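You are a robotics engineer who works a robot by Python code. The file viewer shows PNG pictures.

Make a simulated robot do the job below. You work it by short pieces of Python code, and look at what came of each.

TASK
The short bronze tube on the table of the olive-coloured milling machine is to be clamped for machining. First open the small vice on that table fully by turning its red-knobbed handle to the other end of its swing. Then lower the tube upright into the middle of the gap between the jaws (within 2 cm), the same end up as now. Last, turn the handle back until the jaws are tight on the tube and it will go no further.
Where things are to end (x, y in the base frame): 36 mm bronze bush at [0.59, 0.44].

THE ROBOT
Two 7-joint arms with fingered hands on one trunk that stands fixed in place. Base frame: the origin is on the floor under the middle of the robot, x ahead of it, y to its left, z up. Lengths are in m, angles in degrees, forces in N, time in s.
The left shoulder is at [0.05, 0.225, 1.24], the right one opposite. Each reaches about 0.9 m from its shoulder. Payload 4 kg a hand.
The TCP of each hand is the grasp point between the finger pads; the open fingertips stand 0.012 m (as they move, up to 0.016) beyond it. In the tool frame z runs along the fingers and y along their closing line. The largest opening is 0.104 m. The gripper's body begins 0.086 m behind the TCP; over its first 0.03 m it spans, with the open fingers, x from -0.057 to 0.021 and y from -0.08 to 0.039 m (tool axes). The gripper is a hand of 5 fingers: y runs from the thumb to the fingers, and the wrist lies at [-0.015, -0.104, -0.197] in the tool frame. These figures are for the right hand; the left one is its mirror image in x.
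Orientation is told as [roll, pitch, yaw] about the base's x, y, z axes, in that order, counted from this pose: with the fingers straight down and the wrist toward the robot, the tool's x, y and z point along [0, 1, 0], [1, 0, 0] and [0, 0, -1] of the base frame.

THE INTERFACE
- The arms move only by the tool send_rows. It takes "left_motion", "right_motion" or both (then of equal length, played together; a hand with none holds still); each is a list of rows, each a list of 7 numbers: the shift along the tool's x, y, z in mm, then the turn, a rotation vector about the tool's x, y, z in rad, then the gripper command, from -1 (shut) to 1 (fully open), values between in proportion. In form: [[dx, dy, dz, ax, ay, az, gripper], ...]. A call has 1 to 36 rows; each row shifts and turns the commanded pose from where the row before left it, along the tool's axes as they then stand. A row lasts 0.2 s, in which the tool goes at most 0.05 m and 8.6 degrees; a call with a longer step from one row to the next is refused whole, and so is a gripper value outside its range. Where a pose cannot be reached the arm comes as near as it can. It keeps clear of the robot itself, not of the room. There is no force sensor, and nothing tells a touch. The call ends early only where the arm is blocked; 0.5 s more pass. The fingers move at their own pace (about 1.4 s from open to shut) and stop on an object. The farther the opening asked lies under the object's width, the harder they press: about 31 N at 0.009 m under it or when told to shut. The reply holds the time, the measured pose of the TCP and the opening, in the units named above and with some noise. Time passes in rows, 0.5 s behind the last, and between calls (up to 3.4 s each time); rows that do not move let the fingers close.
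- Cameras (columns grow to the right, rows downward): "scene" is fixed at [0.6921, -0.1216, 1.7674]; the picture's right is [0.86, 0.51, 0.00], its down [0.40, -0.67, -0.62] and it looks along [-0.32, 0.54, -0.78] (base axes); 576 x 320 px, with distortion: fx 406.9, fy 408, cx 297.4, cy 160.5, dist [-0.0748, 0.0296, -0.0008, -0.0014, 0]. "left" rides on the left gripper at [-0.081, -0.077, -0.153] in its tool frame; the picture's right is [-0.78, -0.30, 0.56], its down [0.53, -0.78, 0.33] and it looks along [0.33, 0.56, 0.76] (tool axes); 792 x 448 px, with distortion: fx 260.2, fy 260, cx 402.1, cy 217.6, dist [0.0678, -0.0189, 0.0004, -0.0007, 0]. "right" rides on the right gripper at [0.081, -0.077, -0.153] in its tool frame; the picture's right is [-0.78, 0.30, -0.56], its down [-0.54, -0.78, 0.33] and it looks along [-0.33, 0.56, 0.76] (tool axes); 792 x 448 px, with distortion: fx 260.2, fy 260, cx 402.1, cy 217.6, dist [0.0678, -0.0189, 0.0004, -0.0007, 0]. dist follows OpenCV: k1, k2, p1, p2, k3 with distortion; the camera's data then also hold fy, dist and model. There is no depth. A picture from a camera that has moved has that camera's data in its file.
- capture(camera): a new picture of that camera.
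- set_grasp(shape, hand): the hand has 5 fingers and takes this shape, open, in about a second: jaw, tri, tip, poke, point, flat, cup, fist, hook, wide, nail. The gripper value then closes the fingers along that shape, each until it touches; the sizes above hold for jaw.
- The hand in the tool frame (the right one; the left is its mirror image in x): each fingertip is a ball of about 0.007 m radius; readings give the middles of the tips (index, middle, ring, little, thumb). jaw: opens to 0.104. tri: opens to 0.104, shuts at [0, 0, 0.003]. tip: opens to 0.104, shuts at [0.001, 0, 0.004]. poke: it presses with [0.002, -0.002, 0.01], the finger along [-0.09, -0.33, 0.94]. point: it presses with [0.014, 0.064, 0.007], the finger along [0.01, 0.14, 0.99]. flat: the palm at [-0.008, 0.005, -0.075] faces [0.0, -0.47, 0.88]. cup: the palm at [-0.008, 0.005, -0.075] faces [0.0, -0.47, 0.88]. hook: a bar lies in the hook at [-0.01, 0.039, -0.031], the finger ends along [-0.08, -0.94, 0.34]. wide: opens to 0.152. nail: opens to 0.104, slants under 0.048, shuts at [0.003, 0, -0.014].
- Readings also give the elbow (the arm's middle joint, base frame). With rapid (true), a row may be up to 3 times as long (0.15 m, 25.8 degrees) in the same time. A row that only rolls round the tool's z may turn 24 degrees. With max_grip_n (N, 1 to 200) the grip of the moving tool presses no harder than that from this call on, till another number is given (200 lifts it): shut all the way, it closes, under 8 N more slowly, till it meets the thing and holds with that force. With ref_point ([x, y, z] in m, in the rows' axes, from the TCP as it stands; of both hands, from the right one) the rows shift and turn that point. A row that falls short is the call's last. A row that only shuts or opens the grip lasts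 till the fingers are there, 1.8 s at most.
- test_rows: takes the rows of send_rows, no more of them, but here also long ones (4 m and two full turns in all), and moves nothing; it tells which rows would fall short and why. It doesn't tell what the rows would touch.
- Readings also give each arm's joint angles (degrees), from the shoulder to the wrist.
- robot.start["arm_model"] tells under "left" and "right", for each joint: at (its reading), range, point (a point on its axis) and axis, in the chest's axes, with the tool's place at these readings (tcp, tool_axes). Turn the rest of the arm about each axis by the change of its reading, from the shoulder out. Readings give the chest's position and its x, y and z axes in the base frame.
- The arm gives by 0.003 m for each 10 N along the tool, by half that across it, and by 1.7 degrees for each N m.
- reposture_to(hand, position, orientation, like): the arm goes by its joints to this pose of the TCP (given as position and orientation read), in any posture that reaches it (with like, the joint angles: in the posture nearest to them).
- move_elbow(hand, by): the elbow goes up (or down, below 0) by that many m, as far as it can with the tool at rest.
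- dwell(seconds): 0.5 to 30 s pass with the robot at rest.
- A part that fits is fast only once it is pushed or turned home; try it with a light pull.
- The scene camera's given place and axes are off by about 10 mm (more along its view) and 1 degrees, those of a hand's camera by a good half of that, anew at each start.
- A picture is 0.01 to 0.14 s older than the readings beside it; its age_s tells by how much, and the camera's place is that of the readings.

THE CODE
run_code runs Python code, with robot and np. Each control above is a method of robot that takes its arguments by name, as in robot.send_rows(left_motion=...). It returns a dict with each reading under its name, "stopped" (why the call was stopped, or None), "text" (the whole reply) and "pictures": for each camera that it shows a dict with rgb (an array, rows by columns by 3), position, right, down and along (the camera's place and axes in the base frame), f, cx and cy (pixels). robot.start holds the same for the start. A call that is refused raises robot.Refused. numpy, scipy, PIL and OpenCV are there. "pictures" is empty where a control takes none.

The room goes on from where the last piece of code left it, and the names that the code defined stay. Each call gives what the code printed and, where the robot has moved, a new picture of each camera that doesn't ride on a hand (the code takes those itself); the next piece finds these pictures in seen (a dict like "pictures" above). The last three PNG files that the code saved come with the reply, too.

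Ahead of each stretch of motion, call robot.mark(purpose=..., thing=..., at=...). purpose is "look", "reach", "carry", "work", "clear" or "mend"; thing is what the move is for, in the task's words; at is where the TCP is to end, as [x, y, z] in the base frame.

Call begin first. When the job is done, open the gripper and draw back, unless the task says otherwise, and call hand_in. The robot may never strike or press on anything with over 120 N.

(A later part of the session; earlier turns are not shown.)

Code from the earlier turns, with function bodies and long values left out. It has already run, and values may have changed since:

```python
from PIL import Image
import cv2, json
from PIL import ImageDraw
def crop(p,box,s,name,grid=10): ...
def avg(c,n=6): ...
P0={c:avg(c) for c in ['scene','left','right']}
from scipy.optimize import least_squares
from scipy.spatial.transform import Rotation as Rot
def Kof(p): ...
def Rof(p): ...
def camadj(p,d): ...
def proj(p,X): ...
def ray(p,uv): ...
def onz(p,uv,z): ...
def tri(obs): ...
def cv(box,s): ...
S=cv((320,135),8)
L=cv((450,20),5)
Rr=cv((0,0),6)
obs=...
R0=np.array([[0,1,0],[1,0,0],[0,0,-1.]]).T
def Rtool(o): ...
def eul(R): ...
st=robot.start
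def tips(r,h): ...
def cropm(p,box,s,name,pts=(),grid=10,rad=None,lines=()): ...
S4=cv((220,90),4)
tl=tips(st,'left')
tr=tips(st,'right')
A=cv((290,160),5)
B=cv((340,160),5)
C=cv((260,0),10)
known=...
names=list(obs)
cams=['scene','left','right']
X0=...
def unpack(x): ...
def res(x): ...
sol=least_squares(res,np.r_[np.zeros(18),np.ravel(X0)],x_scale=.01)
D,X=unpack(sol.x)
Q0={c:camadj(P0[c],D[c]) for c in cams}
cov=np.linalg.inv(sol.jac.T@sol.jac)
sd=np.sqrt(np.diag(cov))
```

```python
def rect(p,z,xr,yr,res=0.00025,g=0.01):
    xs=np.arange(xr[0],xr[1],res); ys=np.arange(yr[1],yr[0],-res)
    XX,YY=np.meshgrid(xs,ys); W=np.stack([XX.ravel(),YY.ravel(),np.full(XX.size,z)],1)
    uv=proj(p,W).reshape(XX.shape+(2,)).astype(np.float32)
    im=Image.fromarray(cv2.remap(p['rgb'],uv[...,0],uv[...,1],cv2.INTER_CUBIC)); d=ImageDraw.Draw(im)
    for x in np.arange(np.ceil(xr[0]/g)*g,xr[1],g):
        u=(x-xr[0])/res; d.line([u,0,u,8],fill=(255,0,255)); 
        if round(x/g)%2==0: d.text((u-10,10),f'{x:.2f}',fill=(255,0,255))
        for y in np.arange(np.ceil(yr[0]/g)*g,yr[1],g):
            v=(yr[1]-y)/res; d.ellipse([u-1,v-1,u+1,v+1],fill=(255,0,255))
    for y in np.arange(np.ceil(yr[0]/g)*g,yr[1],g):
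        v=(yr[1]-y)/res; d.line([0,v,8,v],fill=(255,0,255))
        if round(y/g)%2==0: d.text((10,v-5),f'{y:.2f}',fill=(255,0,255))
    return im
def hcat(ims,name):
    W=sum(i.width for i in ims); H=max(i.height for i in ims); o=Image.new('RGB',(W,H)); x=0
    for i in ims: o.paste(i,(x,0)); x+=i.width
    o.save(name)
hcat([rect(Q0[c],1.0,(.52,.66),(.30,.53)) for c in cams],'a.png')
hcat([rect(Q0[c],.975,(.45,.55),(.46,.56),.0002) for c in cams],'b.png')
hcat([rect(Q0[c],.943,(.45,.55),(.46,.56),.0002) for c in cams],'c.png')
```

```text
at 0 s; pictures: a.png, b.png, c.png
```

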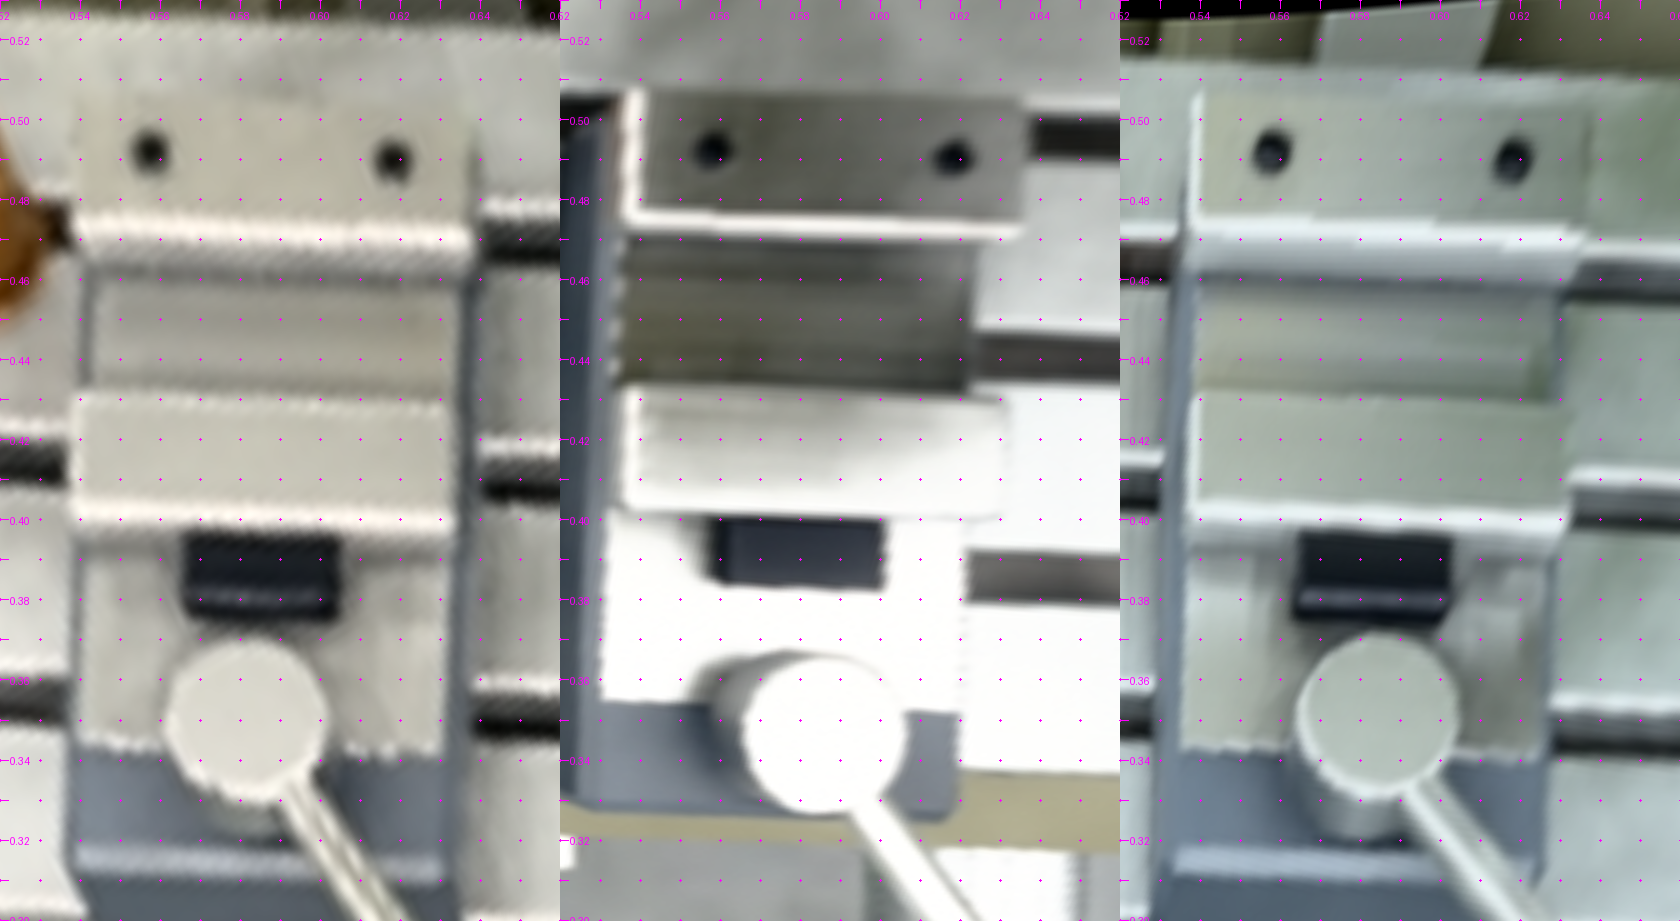

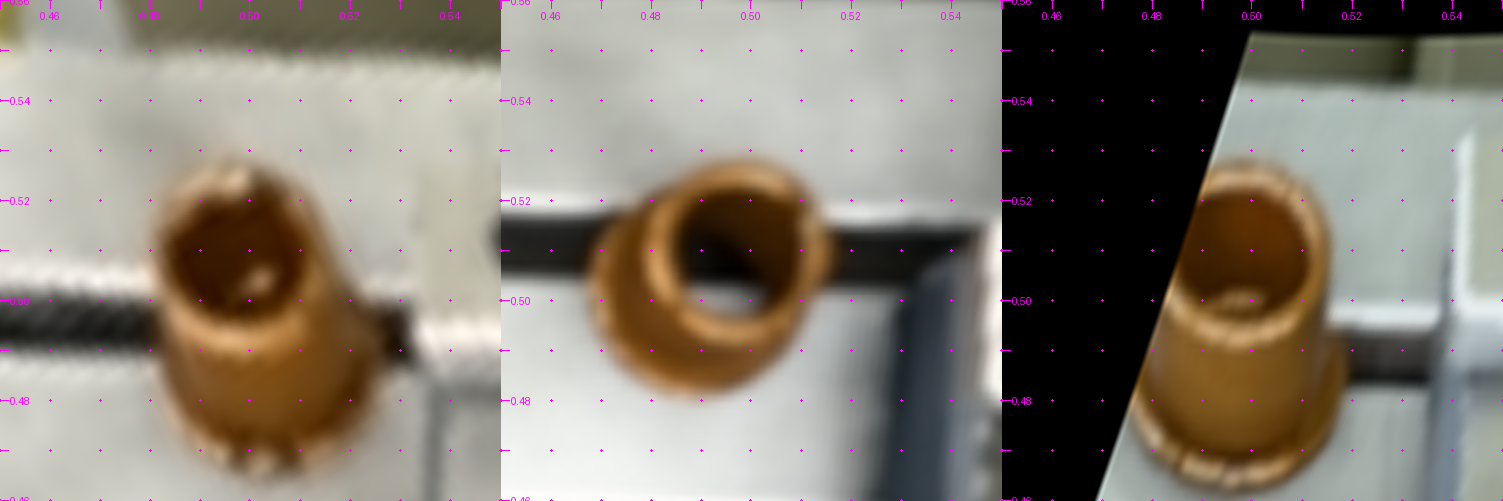

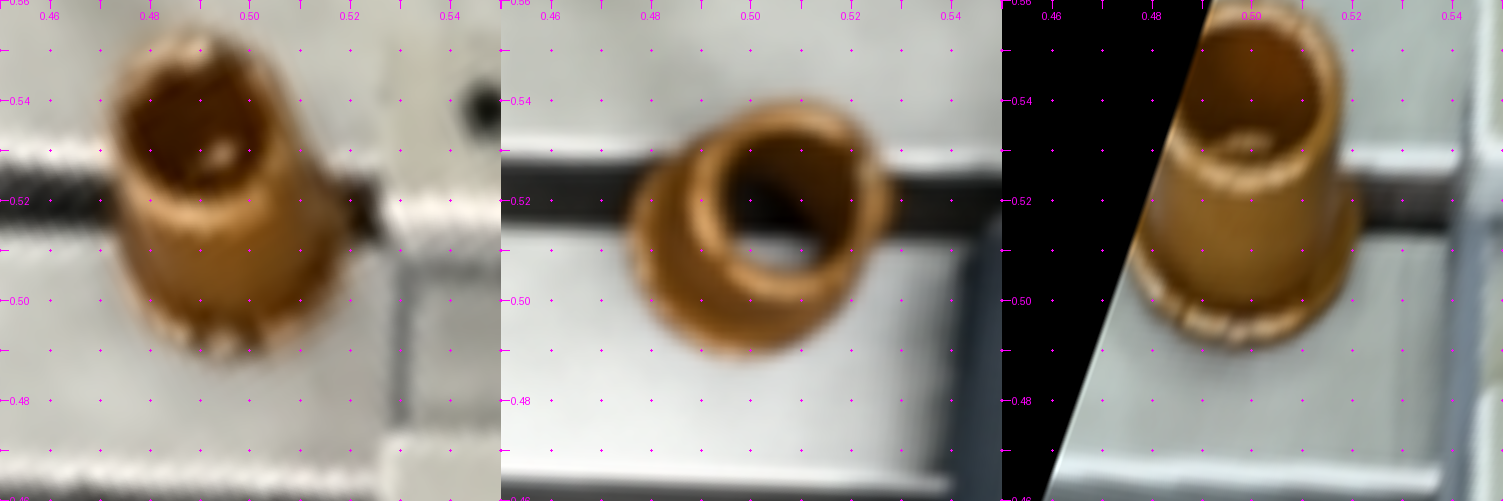

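```python
def circ(c,r,z,n=48): 
    a=np.linspace(0,2*np.pi,n+1); return np.stack([c[0]+r*np.cos(a),c[1]+r*np.sin(a),np.full(n+1,z)],1)
# silhouette planes of the head in scene
def f3(X,Y): return (X/3-.5,Y/3-.5)
s=Q0['scene']
def az(p,uv): d=ray(p,uv); return np.arctan2(d[1],d[0])
for nm,a,b in [('head',f3(1296,430),f3(1612,330)),('head2',f3(1385,140),f3(1660,245)),('motor',f3(1474,140),f3(1655,75))]:
    print(nm,np.degrees(az(s,a)),np.degrees(az(s,b)))
print('cutter scene',np.degrees(az(s,f3(1322,590))),np.degrees(az(s,f3(1338,550))))
l=Q0['left']; print('cutter left',np.degrees(az(l,(501,40))),np.degrees(az(l,(510,70))),l['position'])
r_=Q0['right']; print('cutter right',np.degrees(az(r_,(221,30))),np.degrees(az(r_,(222,5))),r_['position'])
ax=tri([(s,f3(1322,590)),(l,(511,76)),(r_,(220,35))]); print(ax)
lines=[circ(ax,.02,1.02),circ(ax,.035,1.10),circ(ax,.065,1.14),circ(ax,.065,1.42)]
cropm(s,(380,0,576,230),4,'a.png',lines=lines,grid=20)
cropm(l,(250,0,650,230),3,'b.png',lines=lines[:3],grid=20)
```

```text
head 93.20831243557652 80.34152247686043
head2 94.4631530463239 80.58368496303633
motor 90.46053729851006 84.50893379060194
cutter scene 87.23066602390774 87.51146619729094
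cutter left 10.234403943425571 10.184383950811482 [0.3735 0.3873 1.3549]
cutter right 59.96848690600868 59.93592254908405 [0.4783 0.0356 1.4459]
[0.7196 0.452  1.0266]
at 0 s; pictures: a.png, b.png
```

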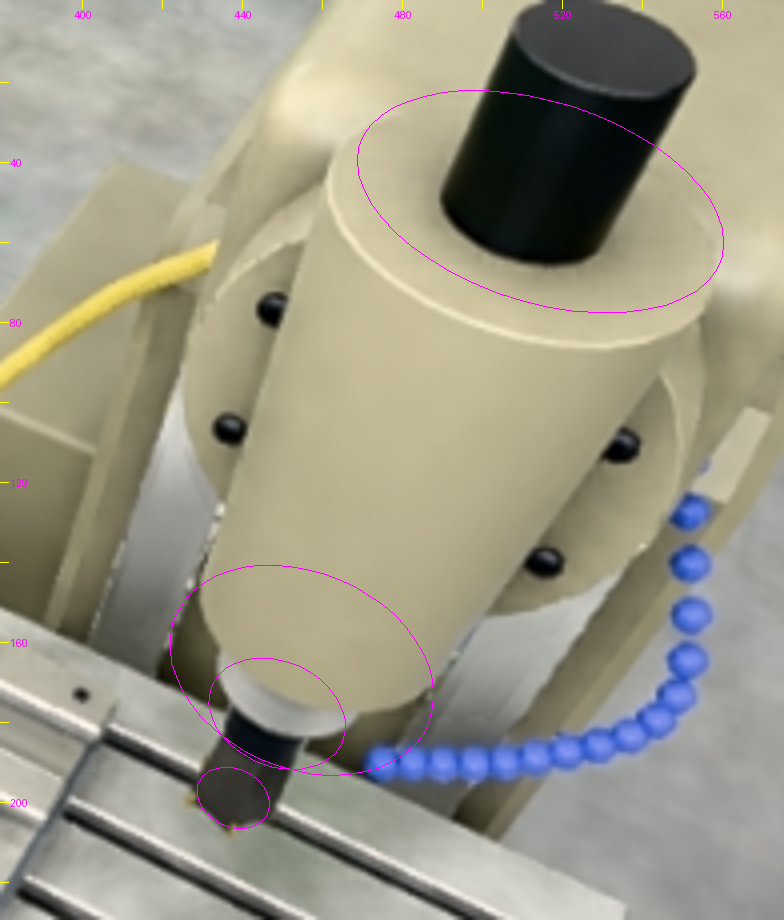

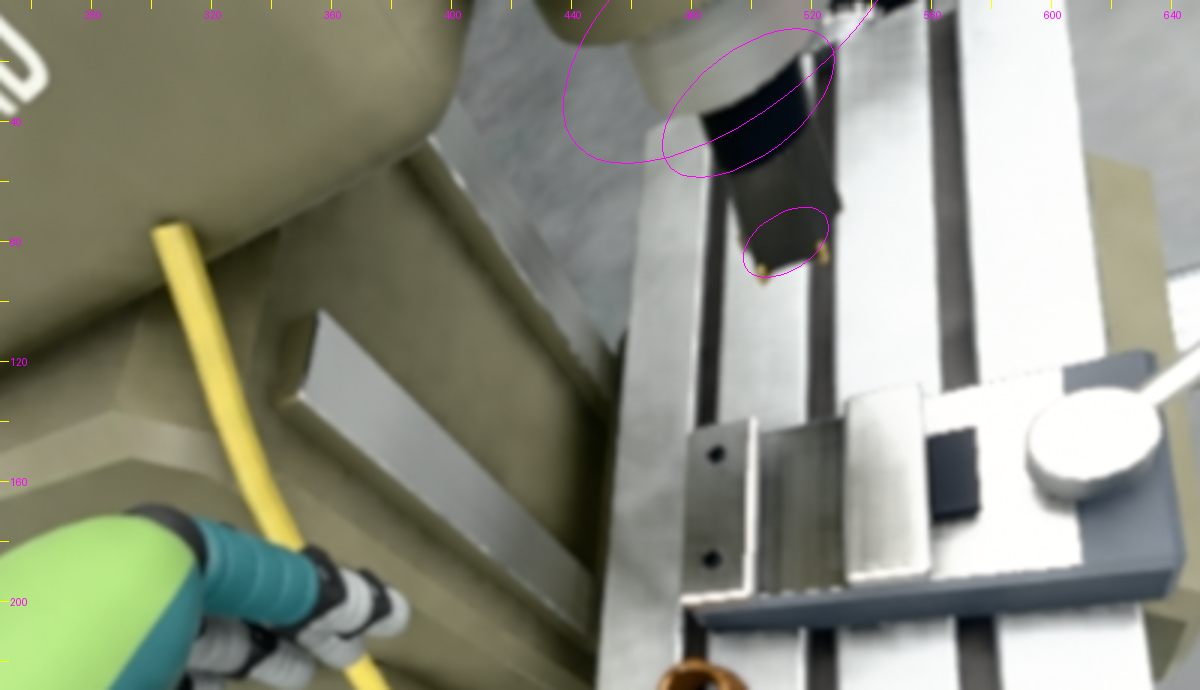

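```python
from scipy.spatial.transform import Slerp
cmd={'left':[np.array([0.399,0.5,1.2055]),Rtool([0,0,28]),1.0],'right':[np.array([0.5815,0.0,1.2873]),Rtool([0,0,28]),1.0]}
def torows(start,poses):
    p,R=start[0],start[1]; rows=[]
    for q,Rq,g in poses:
        d=R.T@(q-p)*1000; a=Rot.from_matrix(R.T@Rq).as_rotvec()
        rows.append([float(v) for v in [*d,*a,g]]); p,R=q,Rq
    return rows
def gcmd(w): return float(np.clip(2*w/0.104-1,-1,1))
def ease(n,k=1.0):
    t=np.arange(1,n+1)/n; return (1-k)*t+k*(0.5-0.5*np.cos(np.pi*t))
def bez(start,ctrl,Rend,gend,n,k=1.0,rfrac=1.0):
    pts=[start[0]]+[np.array(c) for c in ctrl]; out=[]
    sl=Slerp([0,1],Rot.from_matrix([start[1],Rend]))
    for t in ease(n,k):
        P=list(pts)
        while len(P)>1: P=[(1-t)*a+t*b for a,b in zip(P[:-1],P[1:])]
        u=min(1,t/rfrac)
        out.append((P[0],sl(u).as_matrix(),start[2]+(gend-start[2])*u))
    return out
def stats(rows): 
    a=np.array(rows); return len(a),np.linalg.norm(a[:,:3],axis=1).max().round(1),np.degrees(np.linalg.norm(a[:,3:6],axis=1).max()).round(1)
last=None
def report(r,hands=('left','right')):
    print('t',r['clock'],'stopped',r['stopped'])
    for h in hands:
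        p=np.array(r[h+'_position']); R=Rtool(r[h+'_orientation'])
        print(h,p,r[h+'_orientation'],'gap',r[h+'_finger_gap'],'err tool mm',(cmd[h][1].T@(p-cmd[h][0])*1000).round(1),'rot',np.degrees(Rot.from_matrix(cmd[h][1].T@R).as_rotvec()).round(1),'j',r[h+'_joint angles'],'elb',r[h+'_elbow'])
def go(left=None,right=None,**kw):
    global last
    a={}
    if left: a['left_motion']=torows(cmd['left'],left)
    if right: a['right_motion']=torows(cmd['right'],right)
    r=robot.send_rows(**a,**kw); last=r
    if left: cmd['left']=list(left[-1])
    if right: cmd['right']=list(right[-1])
    report(r,[h for h in ('left','right') if h+'_motion' in a]); 
    if r['stopped']: print(r['text'])
    return r
PIV=np.array([0.5824,0.3463]); KZ=1.0185; RAD=0.1204; A0=np.degrees(np.arctan2(.2458-PIV[1],.6486-PIV[0])); TILT=40
def knobpose(ang,g,back=0,off=np.array([-0.0025,0,0.001])):
    a=np.radians(ang); t=np.radians(TILT); out=np.array([np.cos(a),np.sin(a),0]); up=np.array([0,0,1.])
    y=np.array([-np.sin(a),np.cos(a),0]); z=-out*np.sin(t)-up*np.cos(t); x=np.cross(y,z)
    R=np.array([x,y,z]).T; k=np.r_[PIV,KZ]+RAD*out
    return (k-R@off-back*z,R,g)
pre=knobpose(A0,gcmd(.066),.05)
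print(A0,pre[0],eul(pre[1]))
path=bez(cmd['right'],[pre[0]-pre[1][:,2]*.08,pre[0]],pre[1],pre[2],11,k=.8)
rows=torows(cmd['right'],path); print(stats(rows))
full=path+[knobpose(A0,0)]+[knobpose(A0-d,0) for d in np.arange(8,121,8)]
t=robot.test_rows(right_motion=torows(cmd['right'],full)); print(t['text'])
```

```text
-56.62684528459671 [0.6656 0.22   1.0592] [40.      0.     33.3732]
(11, np.float64(49.1), np.float64(5.3))
right hand would fall short: row 23, 24, 25, 26, 27 (row 23: joint 2 at its end (1 is at the shoulder); short by 0.013 m and 7.0 degrees; no clear posture reaches the last pose from here)
right fingertips at the last pose, as now bent (base frame): [[0.472, 0.282, 1.023], [0.46, 0.28, 1.011], [0.444, 0.279, 1.003], [0.421, 0.28, 1.008], [0.46, 0.398, 1.02]]
at 0 s; pictures: scene
```

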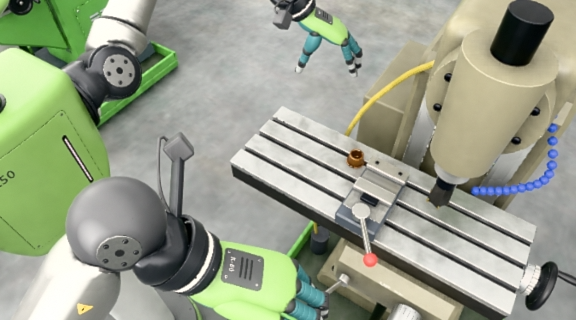

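```python
def knobpose(ang,g,back=0,off=np.array([-0.0025,0,0.001]),dy=None,dr=0):
    a=np.radians(ang); t=np.radians(TILT); up=np.array([0,0,1.]); b=a+np.radians(YO if dy is None else dy)
    out=np.array([np.cos(b),np.sin(b),0]); y=np.array([-np.sin(b),np.cos(b),0]); z=-out*np.sin(t)-up*np.cos(t); x=np.cross(y,z)
    R=np.array([x,y,z]).T; k=np.r_[PIV,KZ]+(RAD+dr)*np.array([np.cos(a),np.sin(a),0])
    return (k-R@off-back*z,R,g)
for TILT,YO in [(40,15),(50,0),(50,12),(60,0),(60,12)]:
    pre=knobpose(A0,gcmd(.066),.05)
    path=bez(cmd['right'],[pre[0]-pre[1][:,2]*.08,pre[0]],pre[1],pre[2],12,k=.8)
    full=path+[knobpose(A0,0)]+[knobpose(A0-d,0) for d in np.arange(8,129,8)]
    t=robot.test_rows(right_motion=torows(cmd['right'],full)); print(TILT,YO,t['text'].split('\n')[0])
```

```text
40 15 right hand would fall short: row 8, 9, 10, 11, 25, 26, 27, 28, 29 (row 8: the arm is stretched; short by 0.01 m and 2.0 degrees; no clear posture reaches the last pose from here)
50 0 right hand would fall short: row 24, 25, 26, 27, 28, 29 (row 24: the arm would meet the robot's body; short by 0.011 m and 6.0 degrees; no clear posture reaches the last pose from here)
50 12 right hand would fall short: row 8, 9, 10, 12, 24, 25, 26, 27, 28, 29 (row 8: the arm is stretched; short by 0.012 m and 2.0 degrees; no clear posture reaches the last pose from here)
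60 0 right hand would fall short: row 24, 25, 26, 27, 28, 29 (row 24: the arm would meet the robot's body; short by 0.012 m and 6.0 degrees; no clear posture reaches the last pose from here)
60 12 right hand would fall short: row 8, 9, 10, 11, 25, 26, 27, 28, 29 (row 8: the arm is stretched; short by 0.026 m and 6.0 degrees; no clear posture reaches the last pose from here)
at 0 s; pictures: scene
```

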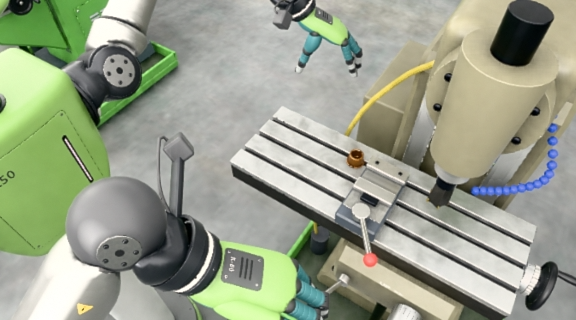

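```python
TILT,YO=35,4
pre=knobpose(A0,gcmd(.068),.045)
path=bez(cmd['right'],[pre[0]-pre[1][:,2]*.06+np.array([-.015,-.015,0]),pre[0]],pre[1],pre[2],12,k=.8)
full=path+[knobpose(A0,0)]+[knobpose(A0-d,0) for d in np.arange(8,97,8)]
print(stats(torows(cmd['right'],path)))
t=robot.test_rows(right_motion=torows(cmd['right'],full)); print(t['text'].split('\n')[0])
t=robot.test_rows(right_motion=torows(cmd['right'],full[:23])); print(t['text'].split('\n')[0])
if 'fall short:' not in t['text']:
    robot.mark(purpose='reach',thing='red-knobbed handle of the vice',at=[float(v) for v in knobpose(A0,0)[0]])
    r=go(right=path)
    P1={c:avg(c,4) for c in cams}; Q1={c:camadj(P1[c],D[c]) for c in cams}; r1=robot.capture(camera='right')
    K=np.r_[X['knob']]
    cropm(Q1['right'],(0,0,792,448),2,'a.png',[K,X['hub'],X['s1'],X['s2']]+list(tips(r1,'right')),grid=20,rad=.007)
    cropm(Q1['left'],(450,0,792,270),4,'b.png',[K]+list(tips(r1,'right')),grid=20,rad=.007)
```

```text
(12, np.float64(46.1), np.float64(4.4))
right hand would fall short: row 24, 25 (row 24: the arm would meet the robot's body; short by 0.011 m and 6.0 degrees; no clear posture reaches the last pose from here; it does with the tool turned by [21.0, 13.0, 17.0] degrees about the base axes)
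every row is in reach
t 2.9 stopped None
right [0.6608 0.2275 1.057 ] [35.2, 0.2, 37.5] gap 0.0682 err tool mm [ 1.6 -1.4  1.9] rot [0.2 0.2 0. ] j [82.1, -13.9, -68.2, 25.8, 99.1, -55.5, 2.3] elb [0.3845, -0.1236, 1.2006]
Traceback (most recent call last):
  File "code10", line 14, in <module>
    cropm(Q1['right'],(0,0,792,448),2,'a.png',[K,X['hub'],X['s1'],X['s2']]+list(tips(r1,'right')),grid=20,rad=.007)
                                                                                ~~~~^^^^^^^^^^^^
  File "code4", line 6, in tips
    def tips(r,h): return np.array(r[h+'_position'])+np.array(r[h+'_fingertips'])@Rtool(r[h+'_orientation']).T
                                   ~^^^^^^^^^^^^^^^
KeyError: 'right_position'
at 3 s; pictures: scene
```

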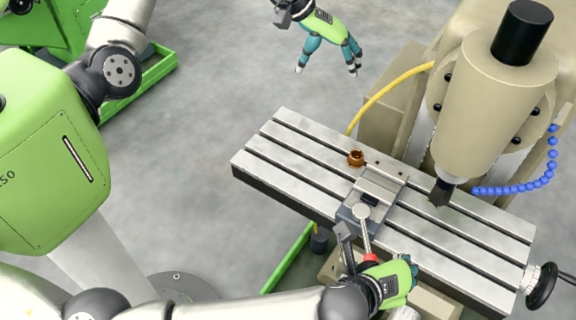

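```python
print(r1.keys()); r1=last
print(P1['right']['position'], r1['right_position']+Rtool(r1['right_orientation'])@np.array([0.081,-0.077,-0.153]), cmd['right'][0]+cmd['right'][1]@np.array([0.081,-0.077,-0.153]))
cropm(Q1['right'],(0,0,792,448),2,'a.png',[K,X['hub'],X['s1'],X['s2']]+list(tips(r1,'right')),grid=20,rad=.007)
cropm(Q1['left'],(450,0,792,270),4,'b.png',[K]+list(tips(r1,'right')),grid=20,rad=.007)
def redblob(p):
    a=p['rgb'].astype(int); m=((a[...,0]-np.maximum(a[...,1],a[...,2])>55)&(a[...,1]-a[...,2]<22)).astype(np.uint8)
    n,lab,s,c=cv2.connectedComponentsWithStats(m); i=1+np.argmax(s[1:,4]); return lab==i,c[i],s[i]
m,c_,s_=redblob(Q1['right']); print(c_,s_,proj(Q1['right'],K))
```

```text
dict_keys(['stopped', 'text', 'taken', 'pictures'])
[0.6127 0.1637 1.2295] [0.6136 0.1635 1.229 ] [0.6152 0.1627 1.2294]
[371.1085 280.9942] [355 264  33  34 866] [[371.489  281.7158]]
at 3 s; pictures: a.png, b.png
```

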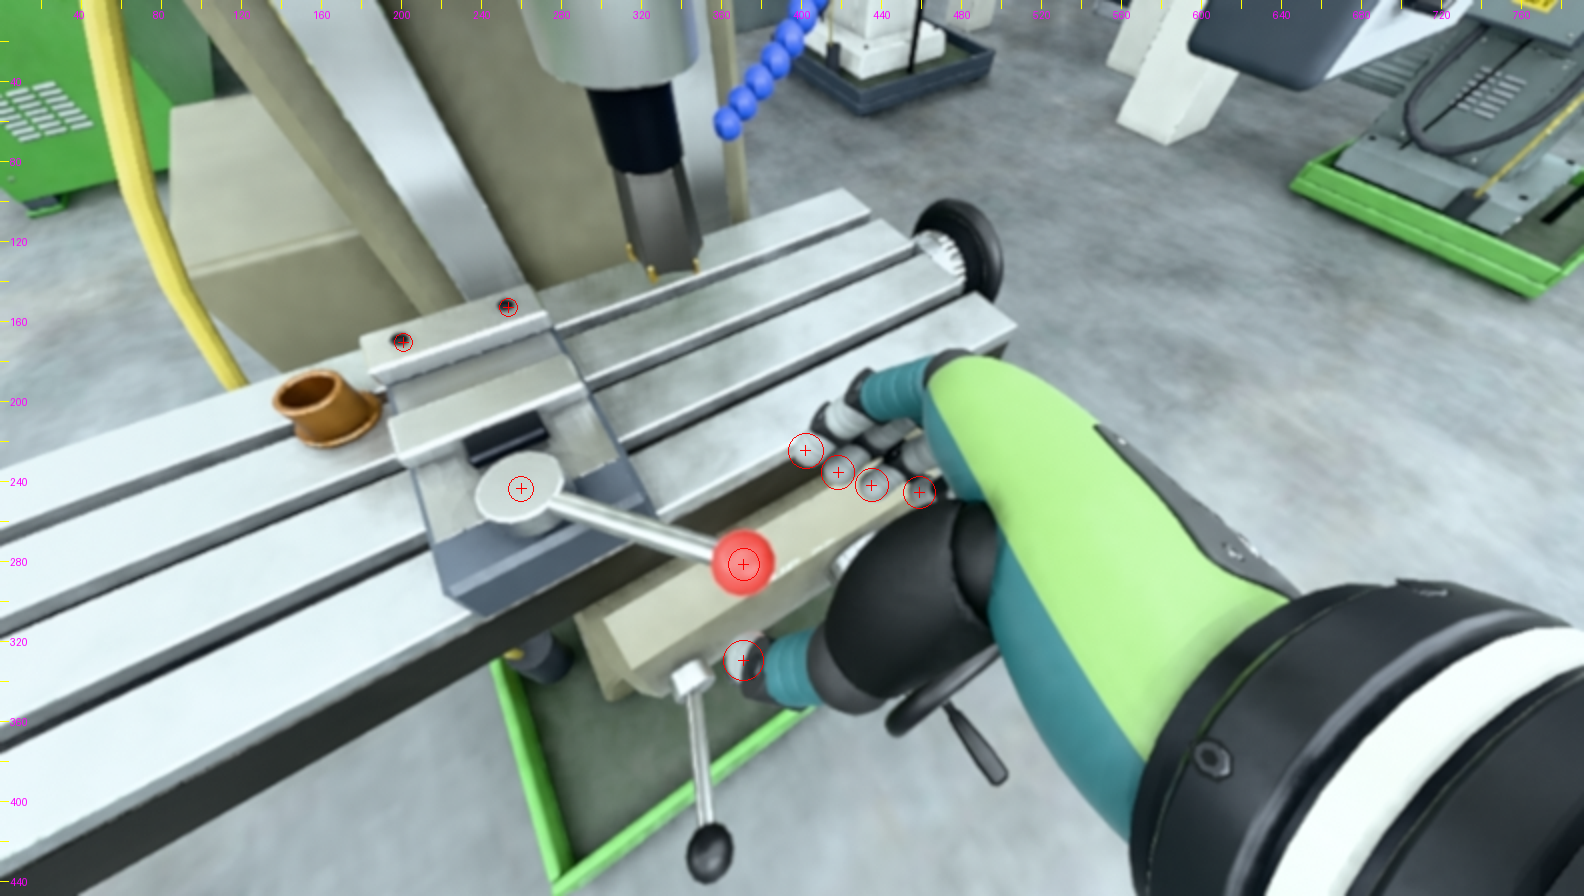

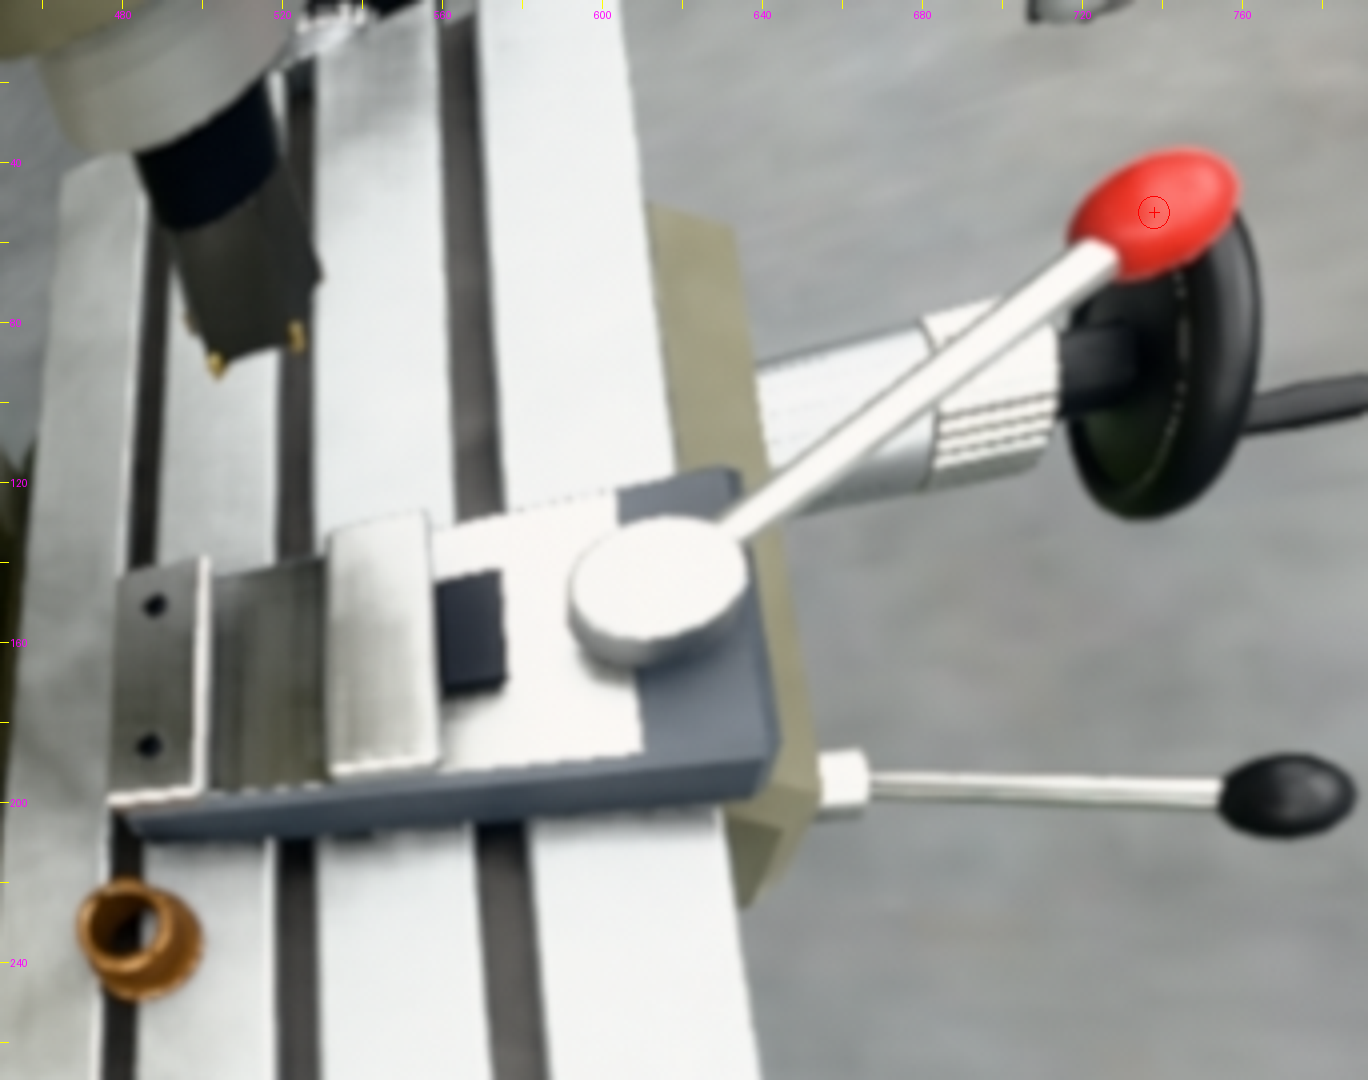

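```python
cmd['right'][0]=cmd['right'][0]+0.6*(np.array(last['right_position'])-cmd['right'][0])
G=knobpose(A0,gcmd(.052))
path=bez(cmd['right'],[G[0]],G[1],G[2],4)+[(G[0],G[1],-1)]
r=go(right=path)
print(r['right_fingertips'])
def look(name=('a.png','b.png')):
    P={c:avg(c,3) for c in cams}; return {c:camadj(P[c],D[c]) for c in cams}
Q2=look()
cropm(Q2['right'],(200,120,560,400),4,'a.png',[K]+list(tips(r,'right')),grid=20,rad=.007)
cropm(Q2['left'],(450,0,792,270),4,'b.png',[K]+list(tips(r,'right')),grid=20,rad=.007)
```

```text
t 5.8 stopped None
right [0.6489 0.2467 1.0211] [35.2, 0.1, 37.5] gap 0.0184 err tool mm [-0.5  0.8 -0.8] rot [ 0.2  0.2 -0. ] j [80.5, -14.9, -77.2, 26.4, 106.1, -50.1, 2.0] elb [0.3808, -0.116, 1.1887]
[[0.0057, 0.0176, 0.0038], [-0.0118, 0.0131, 0.0049], [-0.0271, 0.01, 0.0002], [-0.0436, 0.0151, -0.0121], [-0.0001, -0.0236, 0.0029]]
at 6 s; pictures: scene, a.png, b.png
```

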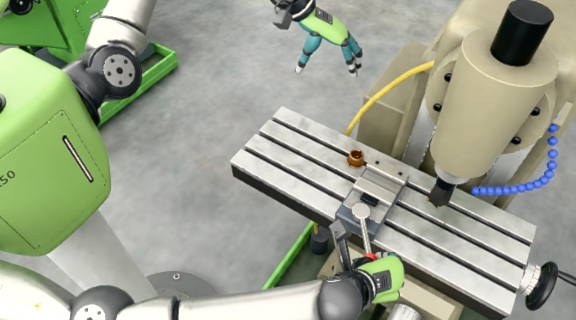

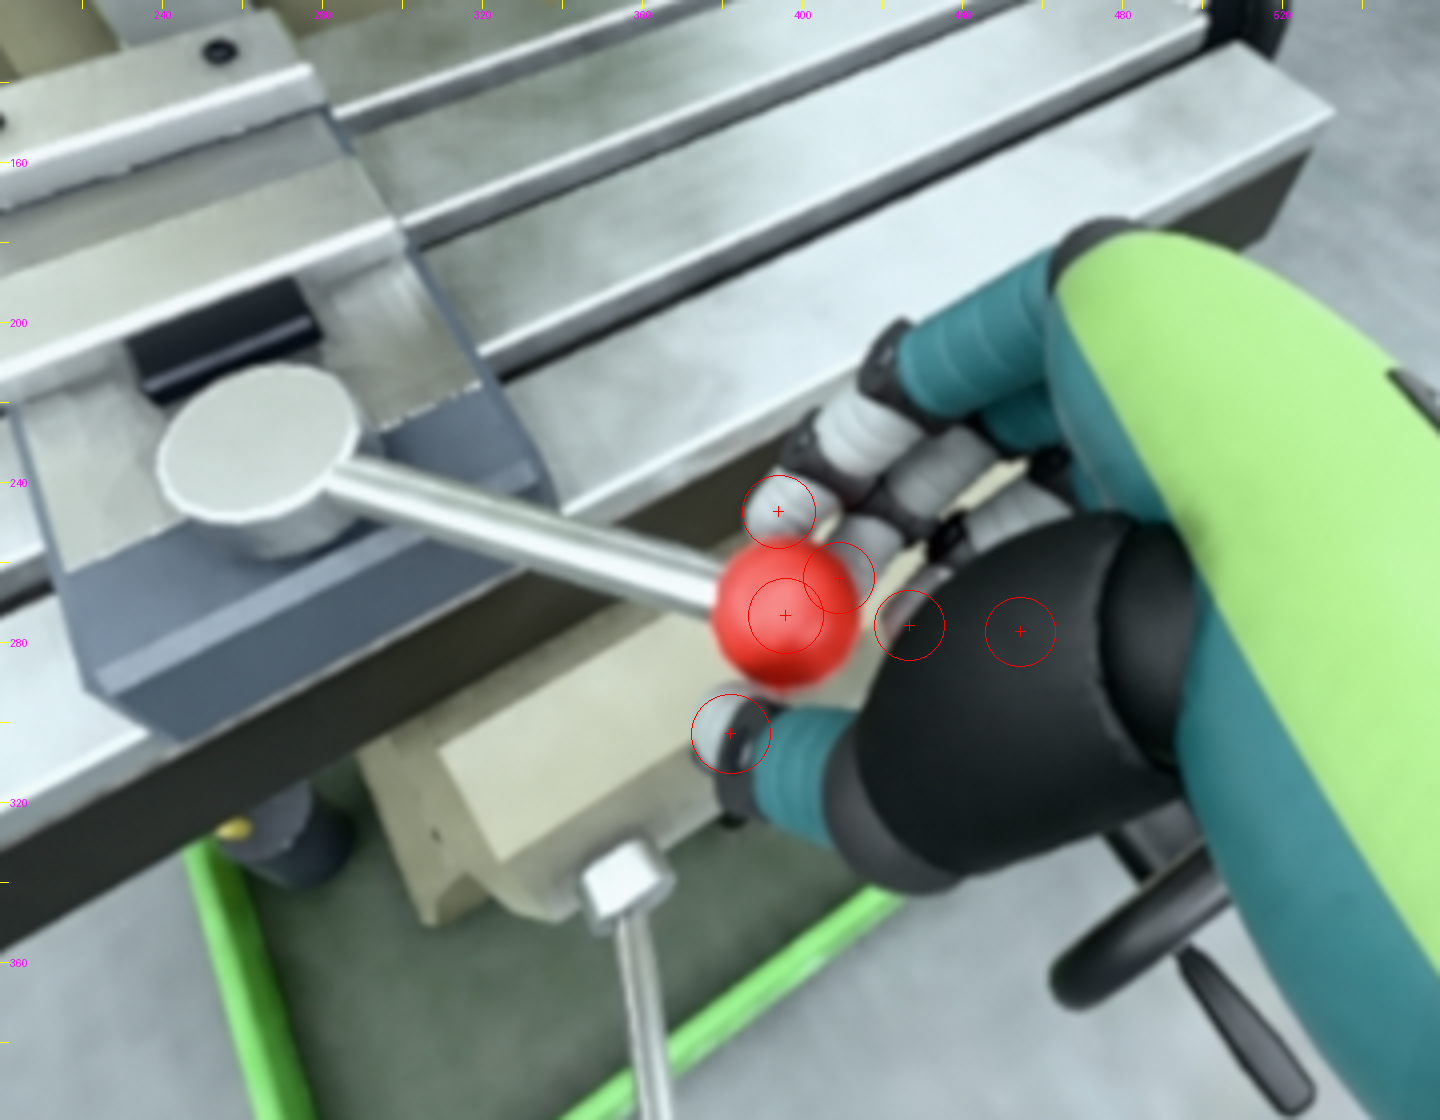

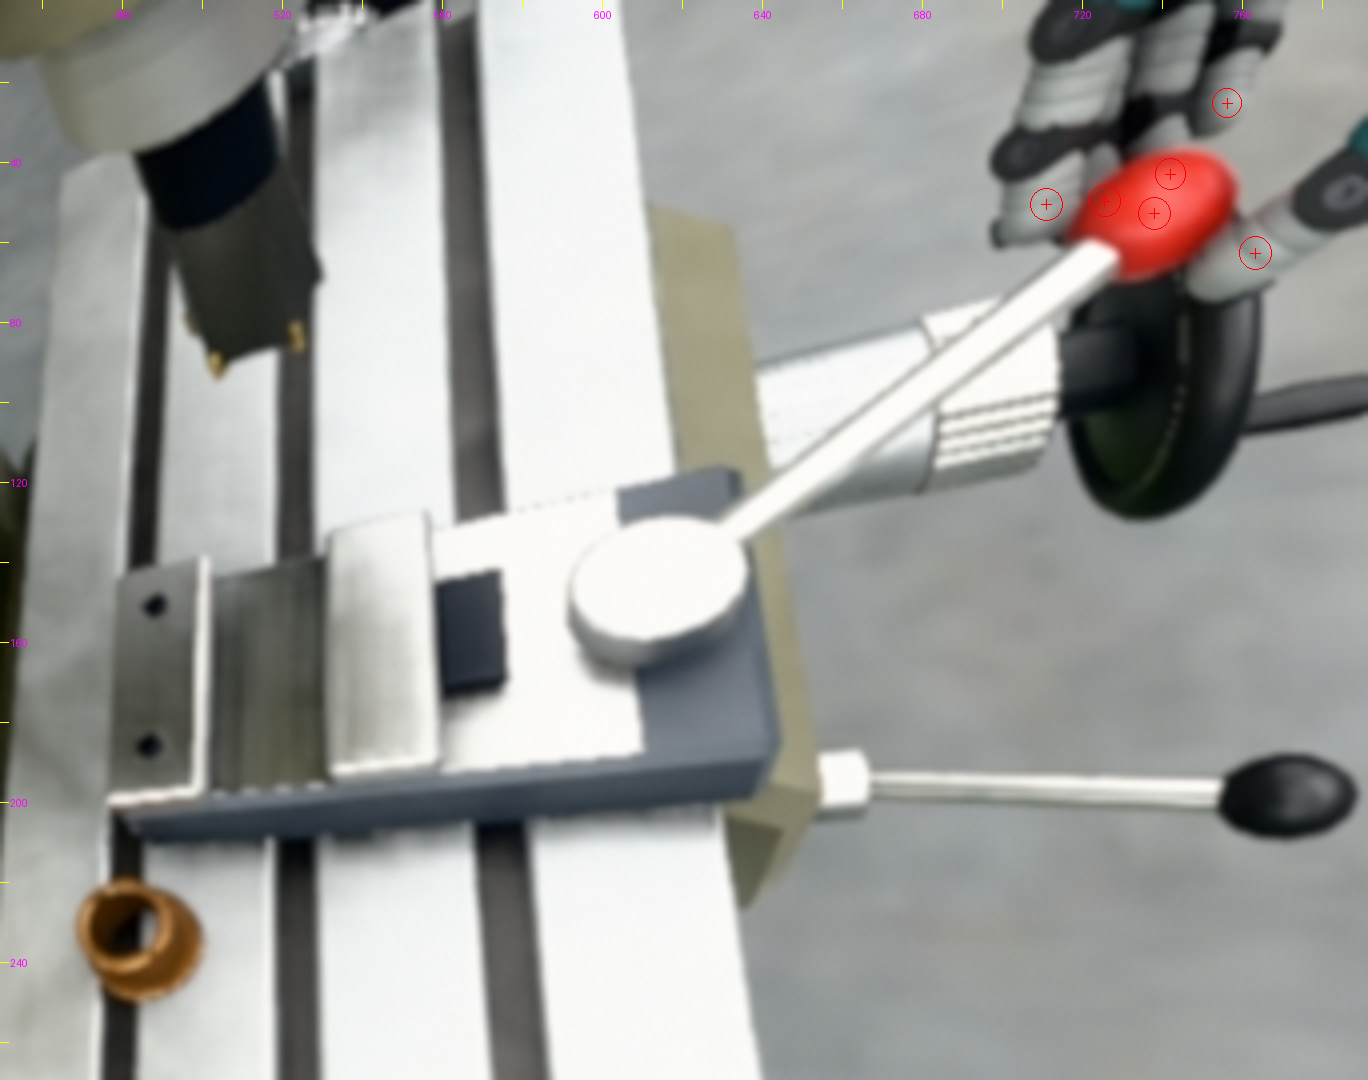

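```python
def knobang(p):
    m,c,s=redblob(p); ys,xs=np.nonzero(m)
    # centre of the sphere from the cone of its outline
    cnt=max(cv2.findContours(m.astype(np.uint8),cv2.RETR_EXTERNAL,cv2.CHAIN_APPROX_NONE)[0],key=len)
    hull=cv2.convexHull(cnt)[:,0,:].astype(float)
    ds=np.array([ray(p,u) for u in hull]); n=np.linalg.lstsq(ds,np.ones(len(ds)),rcond=None)[0]; d=n/np.linalg.norm(n)
    Xk=p['position']+d*(KZ-p['position'][2])/d[2]
    v=Xk[:2]-PIV; return np.degrees(np.arctan2(v[1],v[0])).round(2),np.linalg.norm(v).round(4)
def gapmeas(p):
    # brightness profile along the vice axis at jaw-top height
    ax=np.array([0.037,0.9993]); px=np.array([ax[1],-ax[0]]); ss=np.arange(0.02,0.14,0.0002); prof=[]
    for o in np.linspace(-.043,-.03,8).tolist()+np.linspace(.025,.03,3).tolist():
        W=np.c_[PIV+o*px+ss[:,None]*ax,np.full(len(ss),1.0)]; uv=proj(p,W).astype(np.float32)
        prof.append(cv2.remap(p['rgb'].mean(2).astype(np.float32),uv[None,:,0],uv[None,:,1],cv2.INTER_LINEAR)[0])
    pr=np.mean(prof,0); g=np.gradient(cv2.GaussianBlur(pr[None],(0,0),4)[0])
    i=np.argmin(np.where((ss>.055)&(ss<.1),g,0)); j=np.argmax(np.where((ss>.115)&(ss<.13),g,0)); return ss[i].round(4),ss[j].round(4),(ss[j]-ss[i]).round(4)
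print(knobang(Q2['left']),knobang(Q2['right']),gapmeas(Q2['left']))
ang=A0
def turn(to,step=5,k=0):
    global ang
    n=max(1,int(np.ceil(abs(to-ang)/step))); r=go(right=[knobpose(ang+(to-ang)*t,-1) for t in ease(n,k)]); ang=to
    print(' tips',r['right_fingertips']); return r
robot.mark(purpose='work',thing='red-knobbed handle of the vice',at=[float(v) for v in knobpose(A0-70,0)[0]])
turn(A0-4,2)
Q3=look(); print(ang,knobang(Q3['left']),knobang(Q3['right']),gapmeas(Q3['left']))
```

```text
(np.float64(-56.57), np.float64(0.1198)) (np.float64(-56.33), np.float64(0.1203)) (np.float64(0.086), np.float64(0.125), np.float64(0.039))
t 6.7 stopped None
right [0.6409 0.242  1.0194] [34.9, 0.0, 33.4] gap 0.0127 err tool mm [-1.3 -0.1  0.7] rot [ 0.  -0.1 -0. ] j [81.3, -8.7, -84.7, 39.9, 104.0, -43.4, 15.9] elb [0.3895, -0.1551, 1.1913]
 tips [[0.013, 0.0132, 0.0033], [-0.0108, 0.0134, 0.0049], [-0.0273, 0.0072, 0.0], [-0.043, 0.0095, -0.011], [0.0, -0.0159, 0.0017]]
-60.62684528459671 (np.float64(-58.55), np.float64(0.1206)) (np.float64(-58.12), np.float64(0.1207)) (np.float64(0.086), np.float64(0.125), np.float64(0.039))
at 7 s; pictures: scene
```

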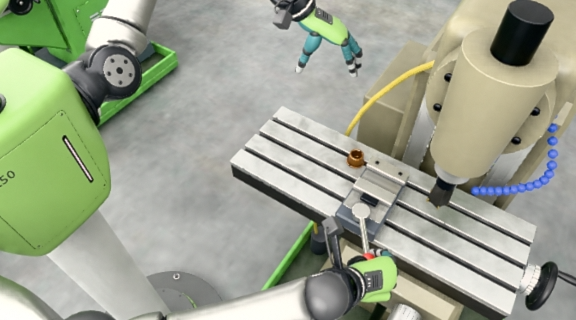

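```python
def kpos(a): return np.r_[PIV+RAD*np.array([np.cos(np.radians(a)),np.sin(np.radians(a))]),KZ]
def show(Q,a):
    cropm(Q['right'],(200,120,560,400),4,'a.png',[kpos(a)]+list(tips(last,'right')),grid=20,rad=.007)
    cropm(Q['left'],(450,0,792,448),3,'b.png',[kpos(a)]+list(tips(last,'right')),grid=20,rad=.007)
    print('knob in tool',Rtool(last['right_orientation']).T@(kpos(a)-last['right_position']))
show(Q3,-58.4)
```

```text
knob in tool [-0.0014  0.0048  0.0001]
at 7 s; pictures: a.png, b.png
```

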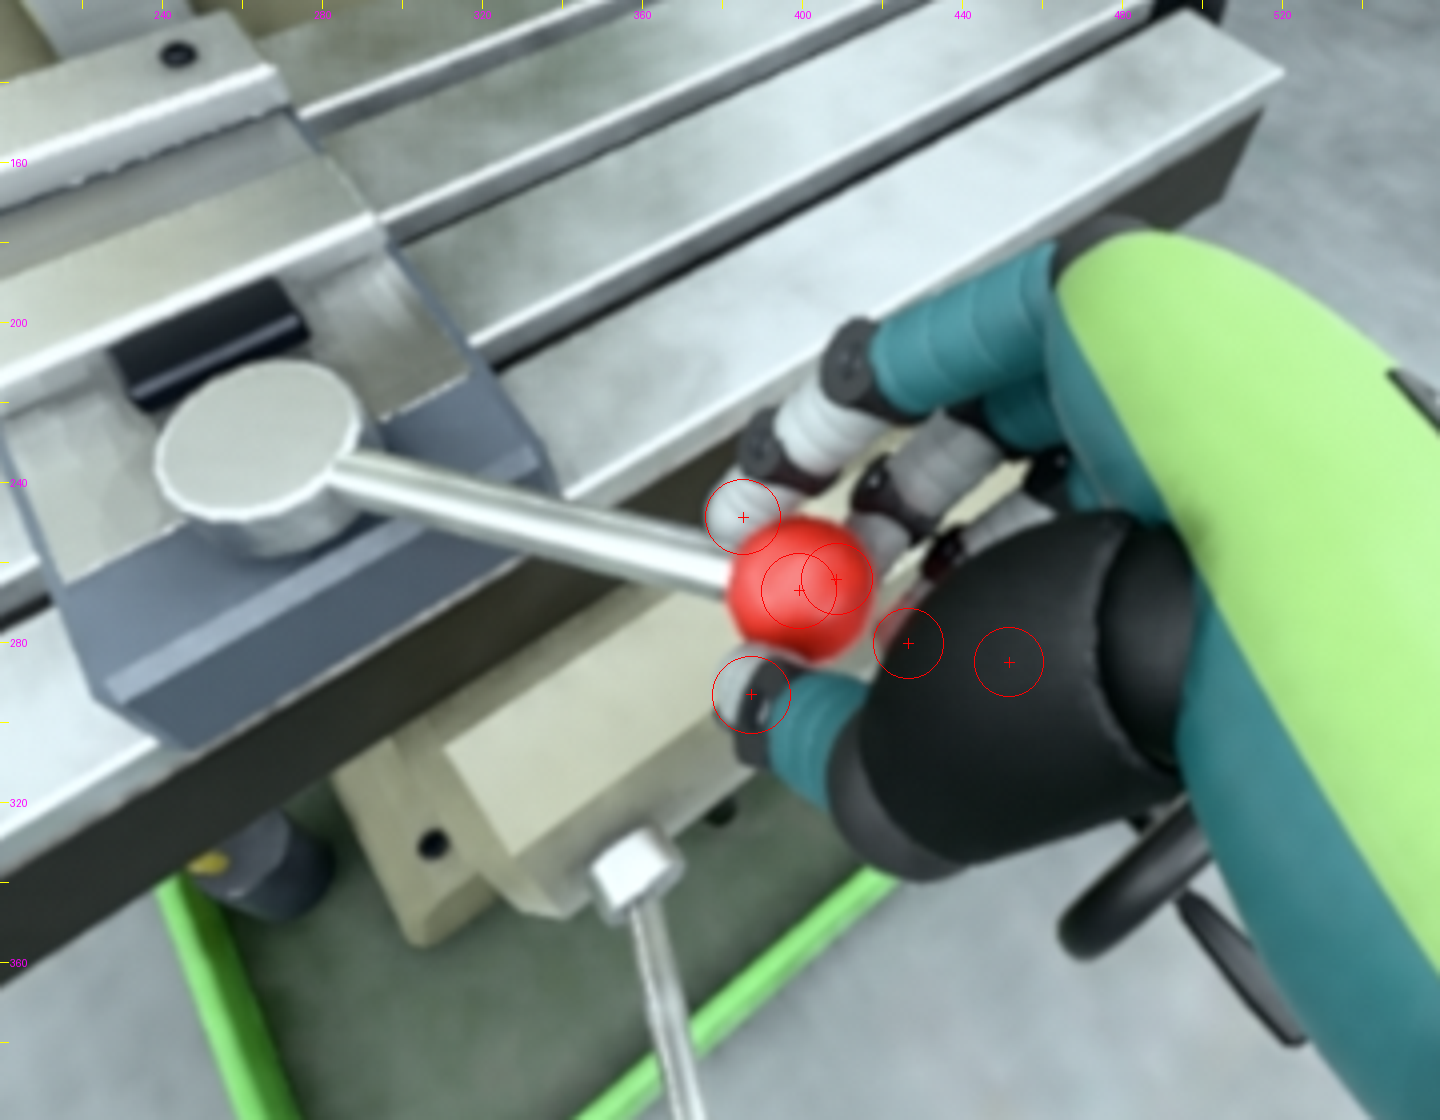

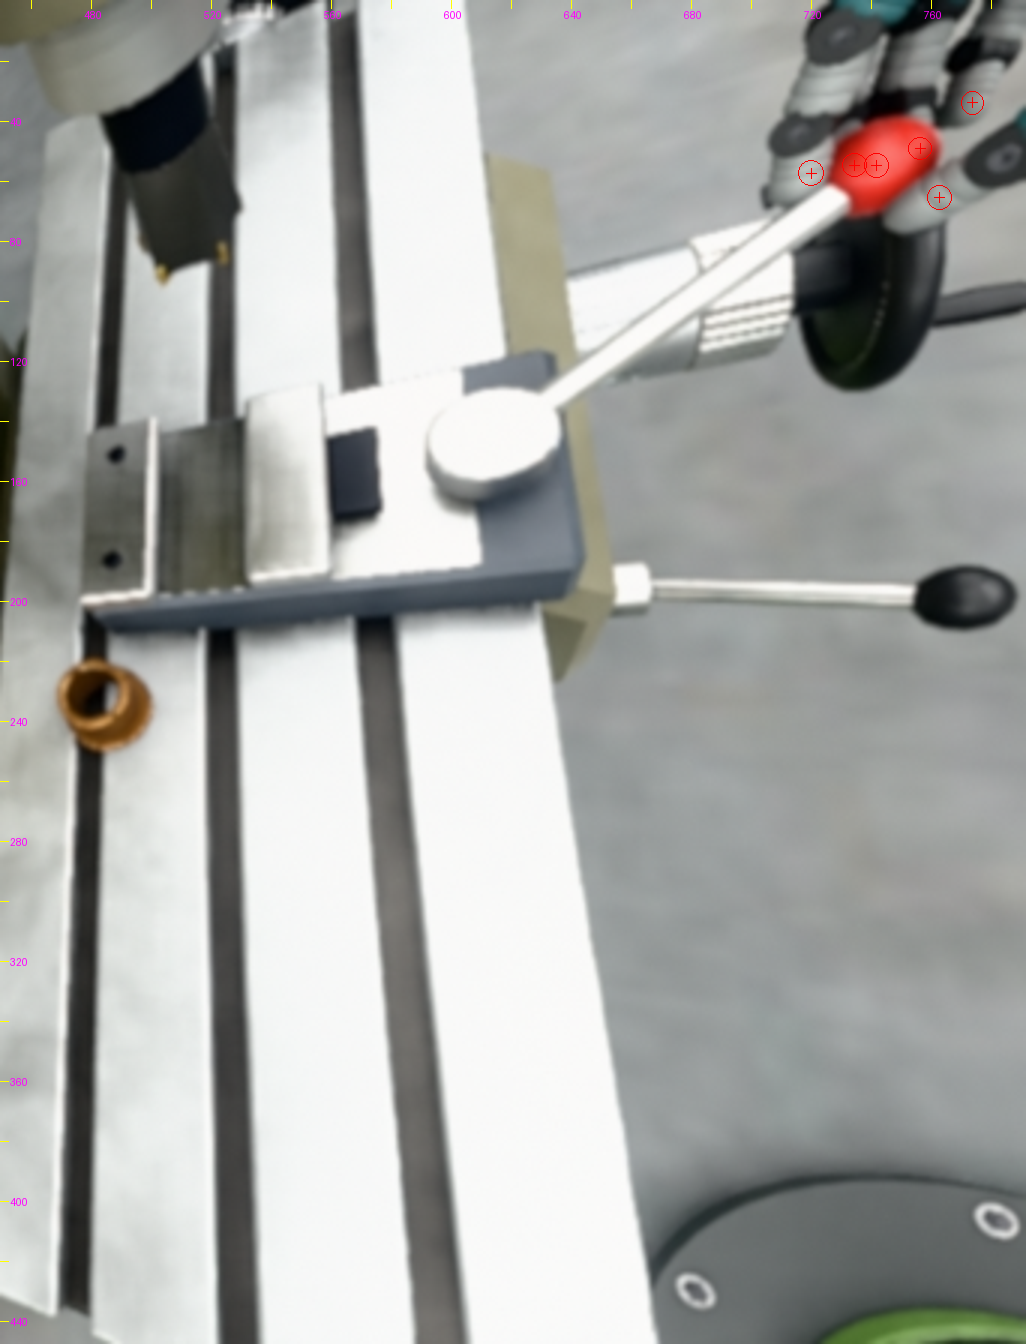

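```python
turn(A0-14,3.5)
Q3=look(); a=knobang(Q3['right']); print(ang,knobang(Q3['left']),a,gapmeas(Q3['left'])); show(Q3,a[0])
```

```text
t 7.8 stopped None
right [0.6204 0.2393 1.02  ] [35.1, -0.3, 23.8] gap 0.0112 err tool mm [3.9 0.8 3.7] rot [-0.   0.1 -0.5] j [85.7, -1.4, -95.7, 59.2, 89.6, -33.4, 48.8] elb [0.3969, -0.1945, 1.2097]
 tips [[0.0058, 0.0142, 0.0042], [-0.0131, 0.0148, 0.0044], [-0.0273, 0.0072, 0.0], [-0.043, 0.0095, -0.011], [-0.0007, -0.014, 0.0024]]
-70.62684528459671 (np.float64(-68.1), np.float64(0.1204)) (np.float64(-68.13), np.float64(0.1221)) (np.float64(0.084), np.float64(0.125), np.float64(0.041))
knob in tool [-0.0067  0.0043 -0.0028]
at 8 s; pictures: scene, a.png, b.png
```

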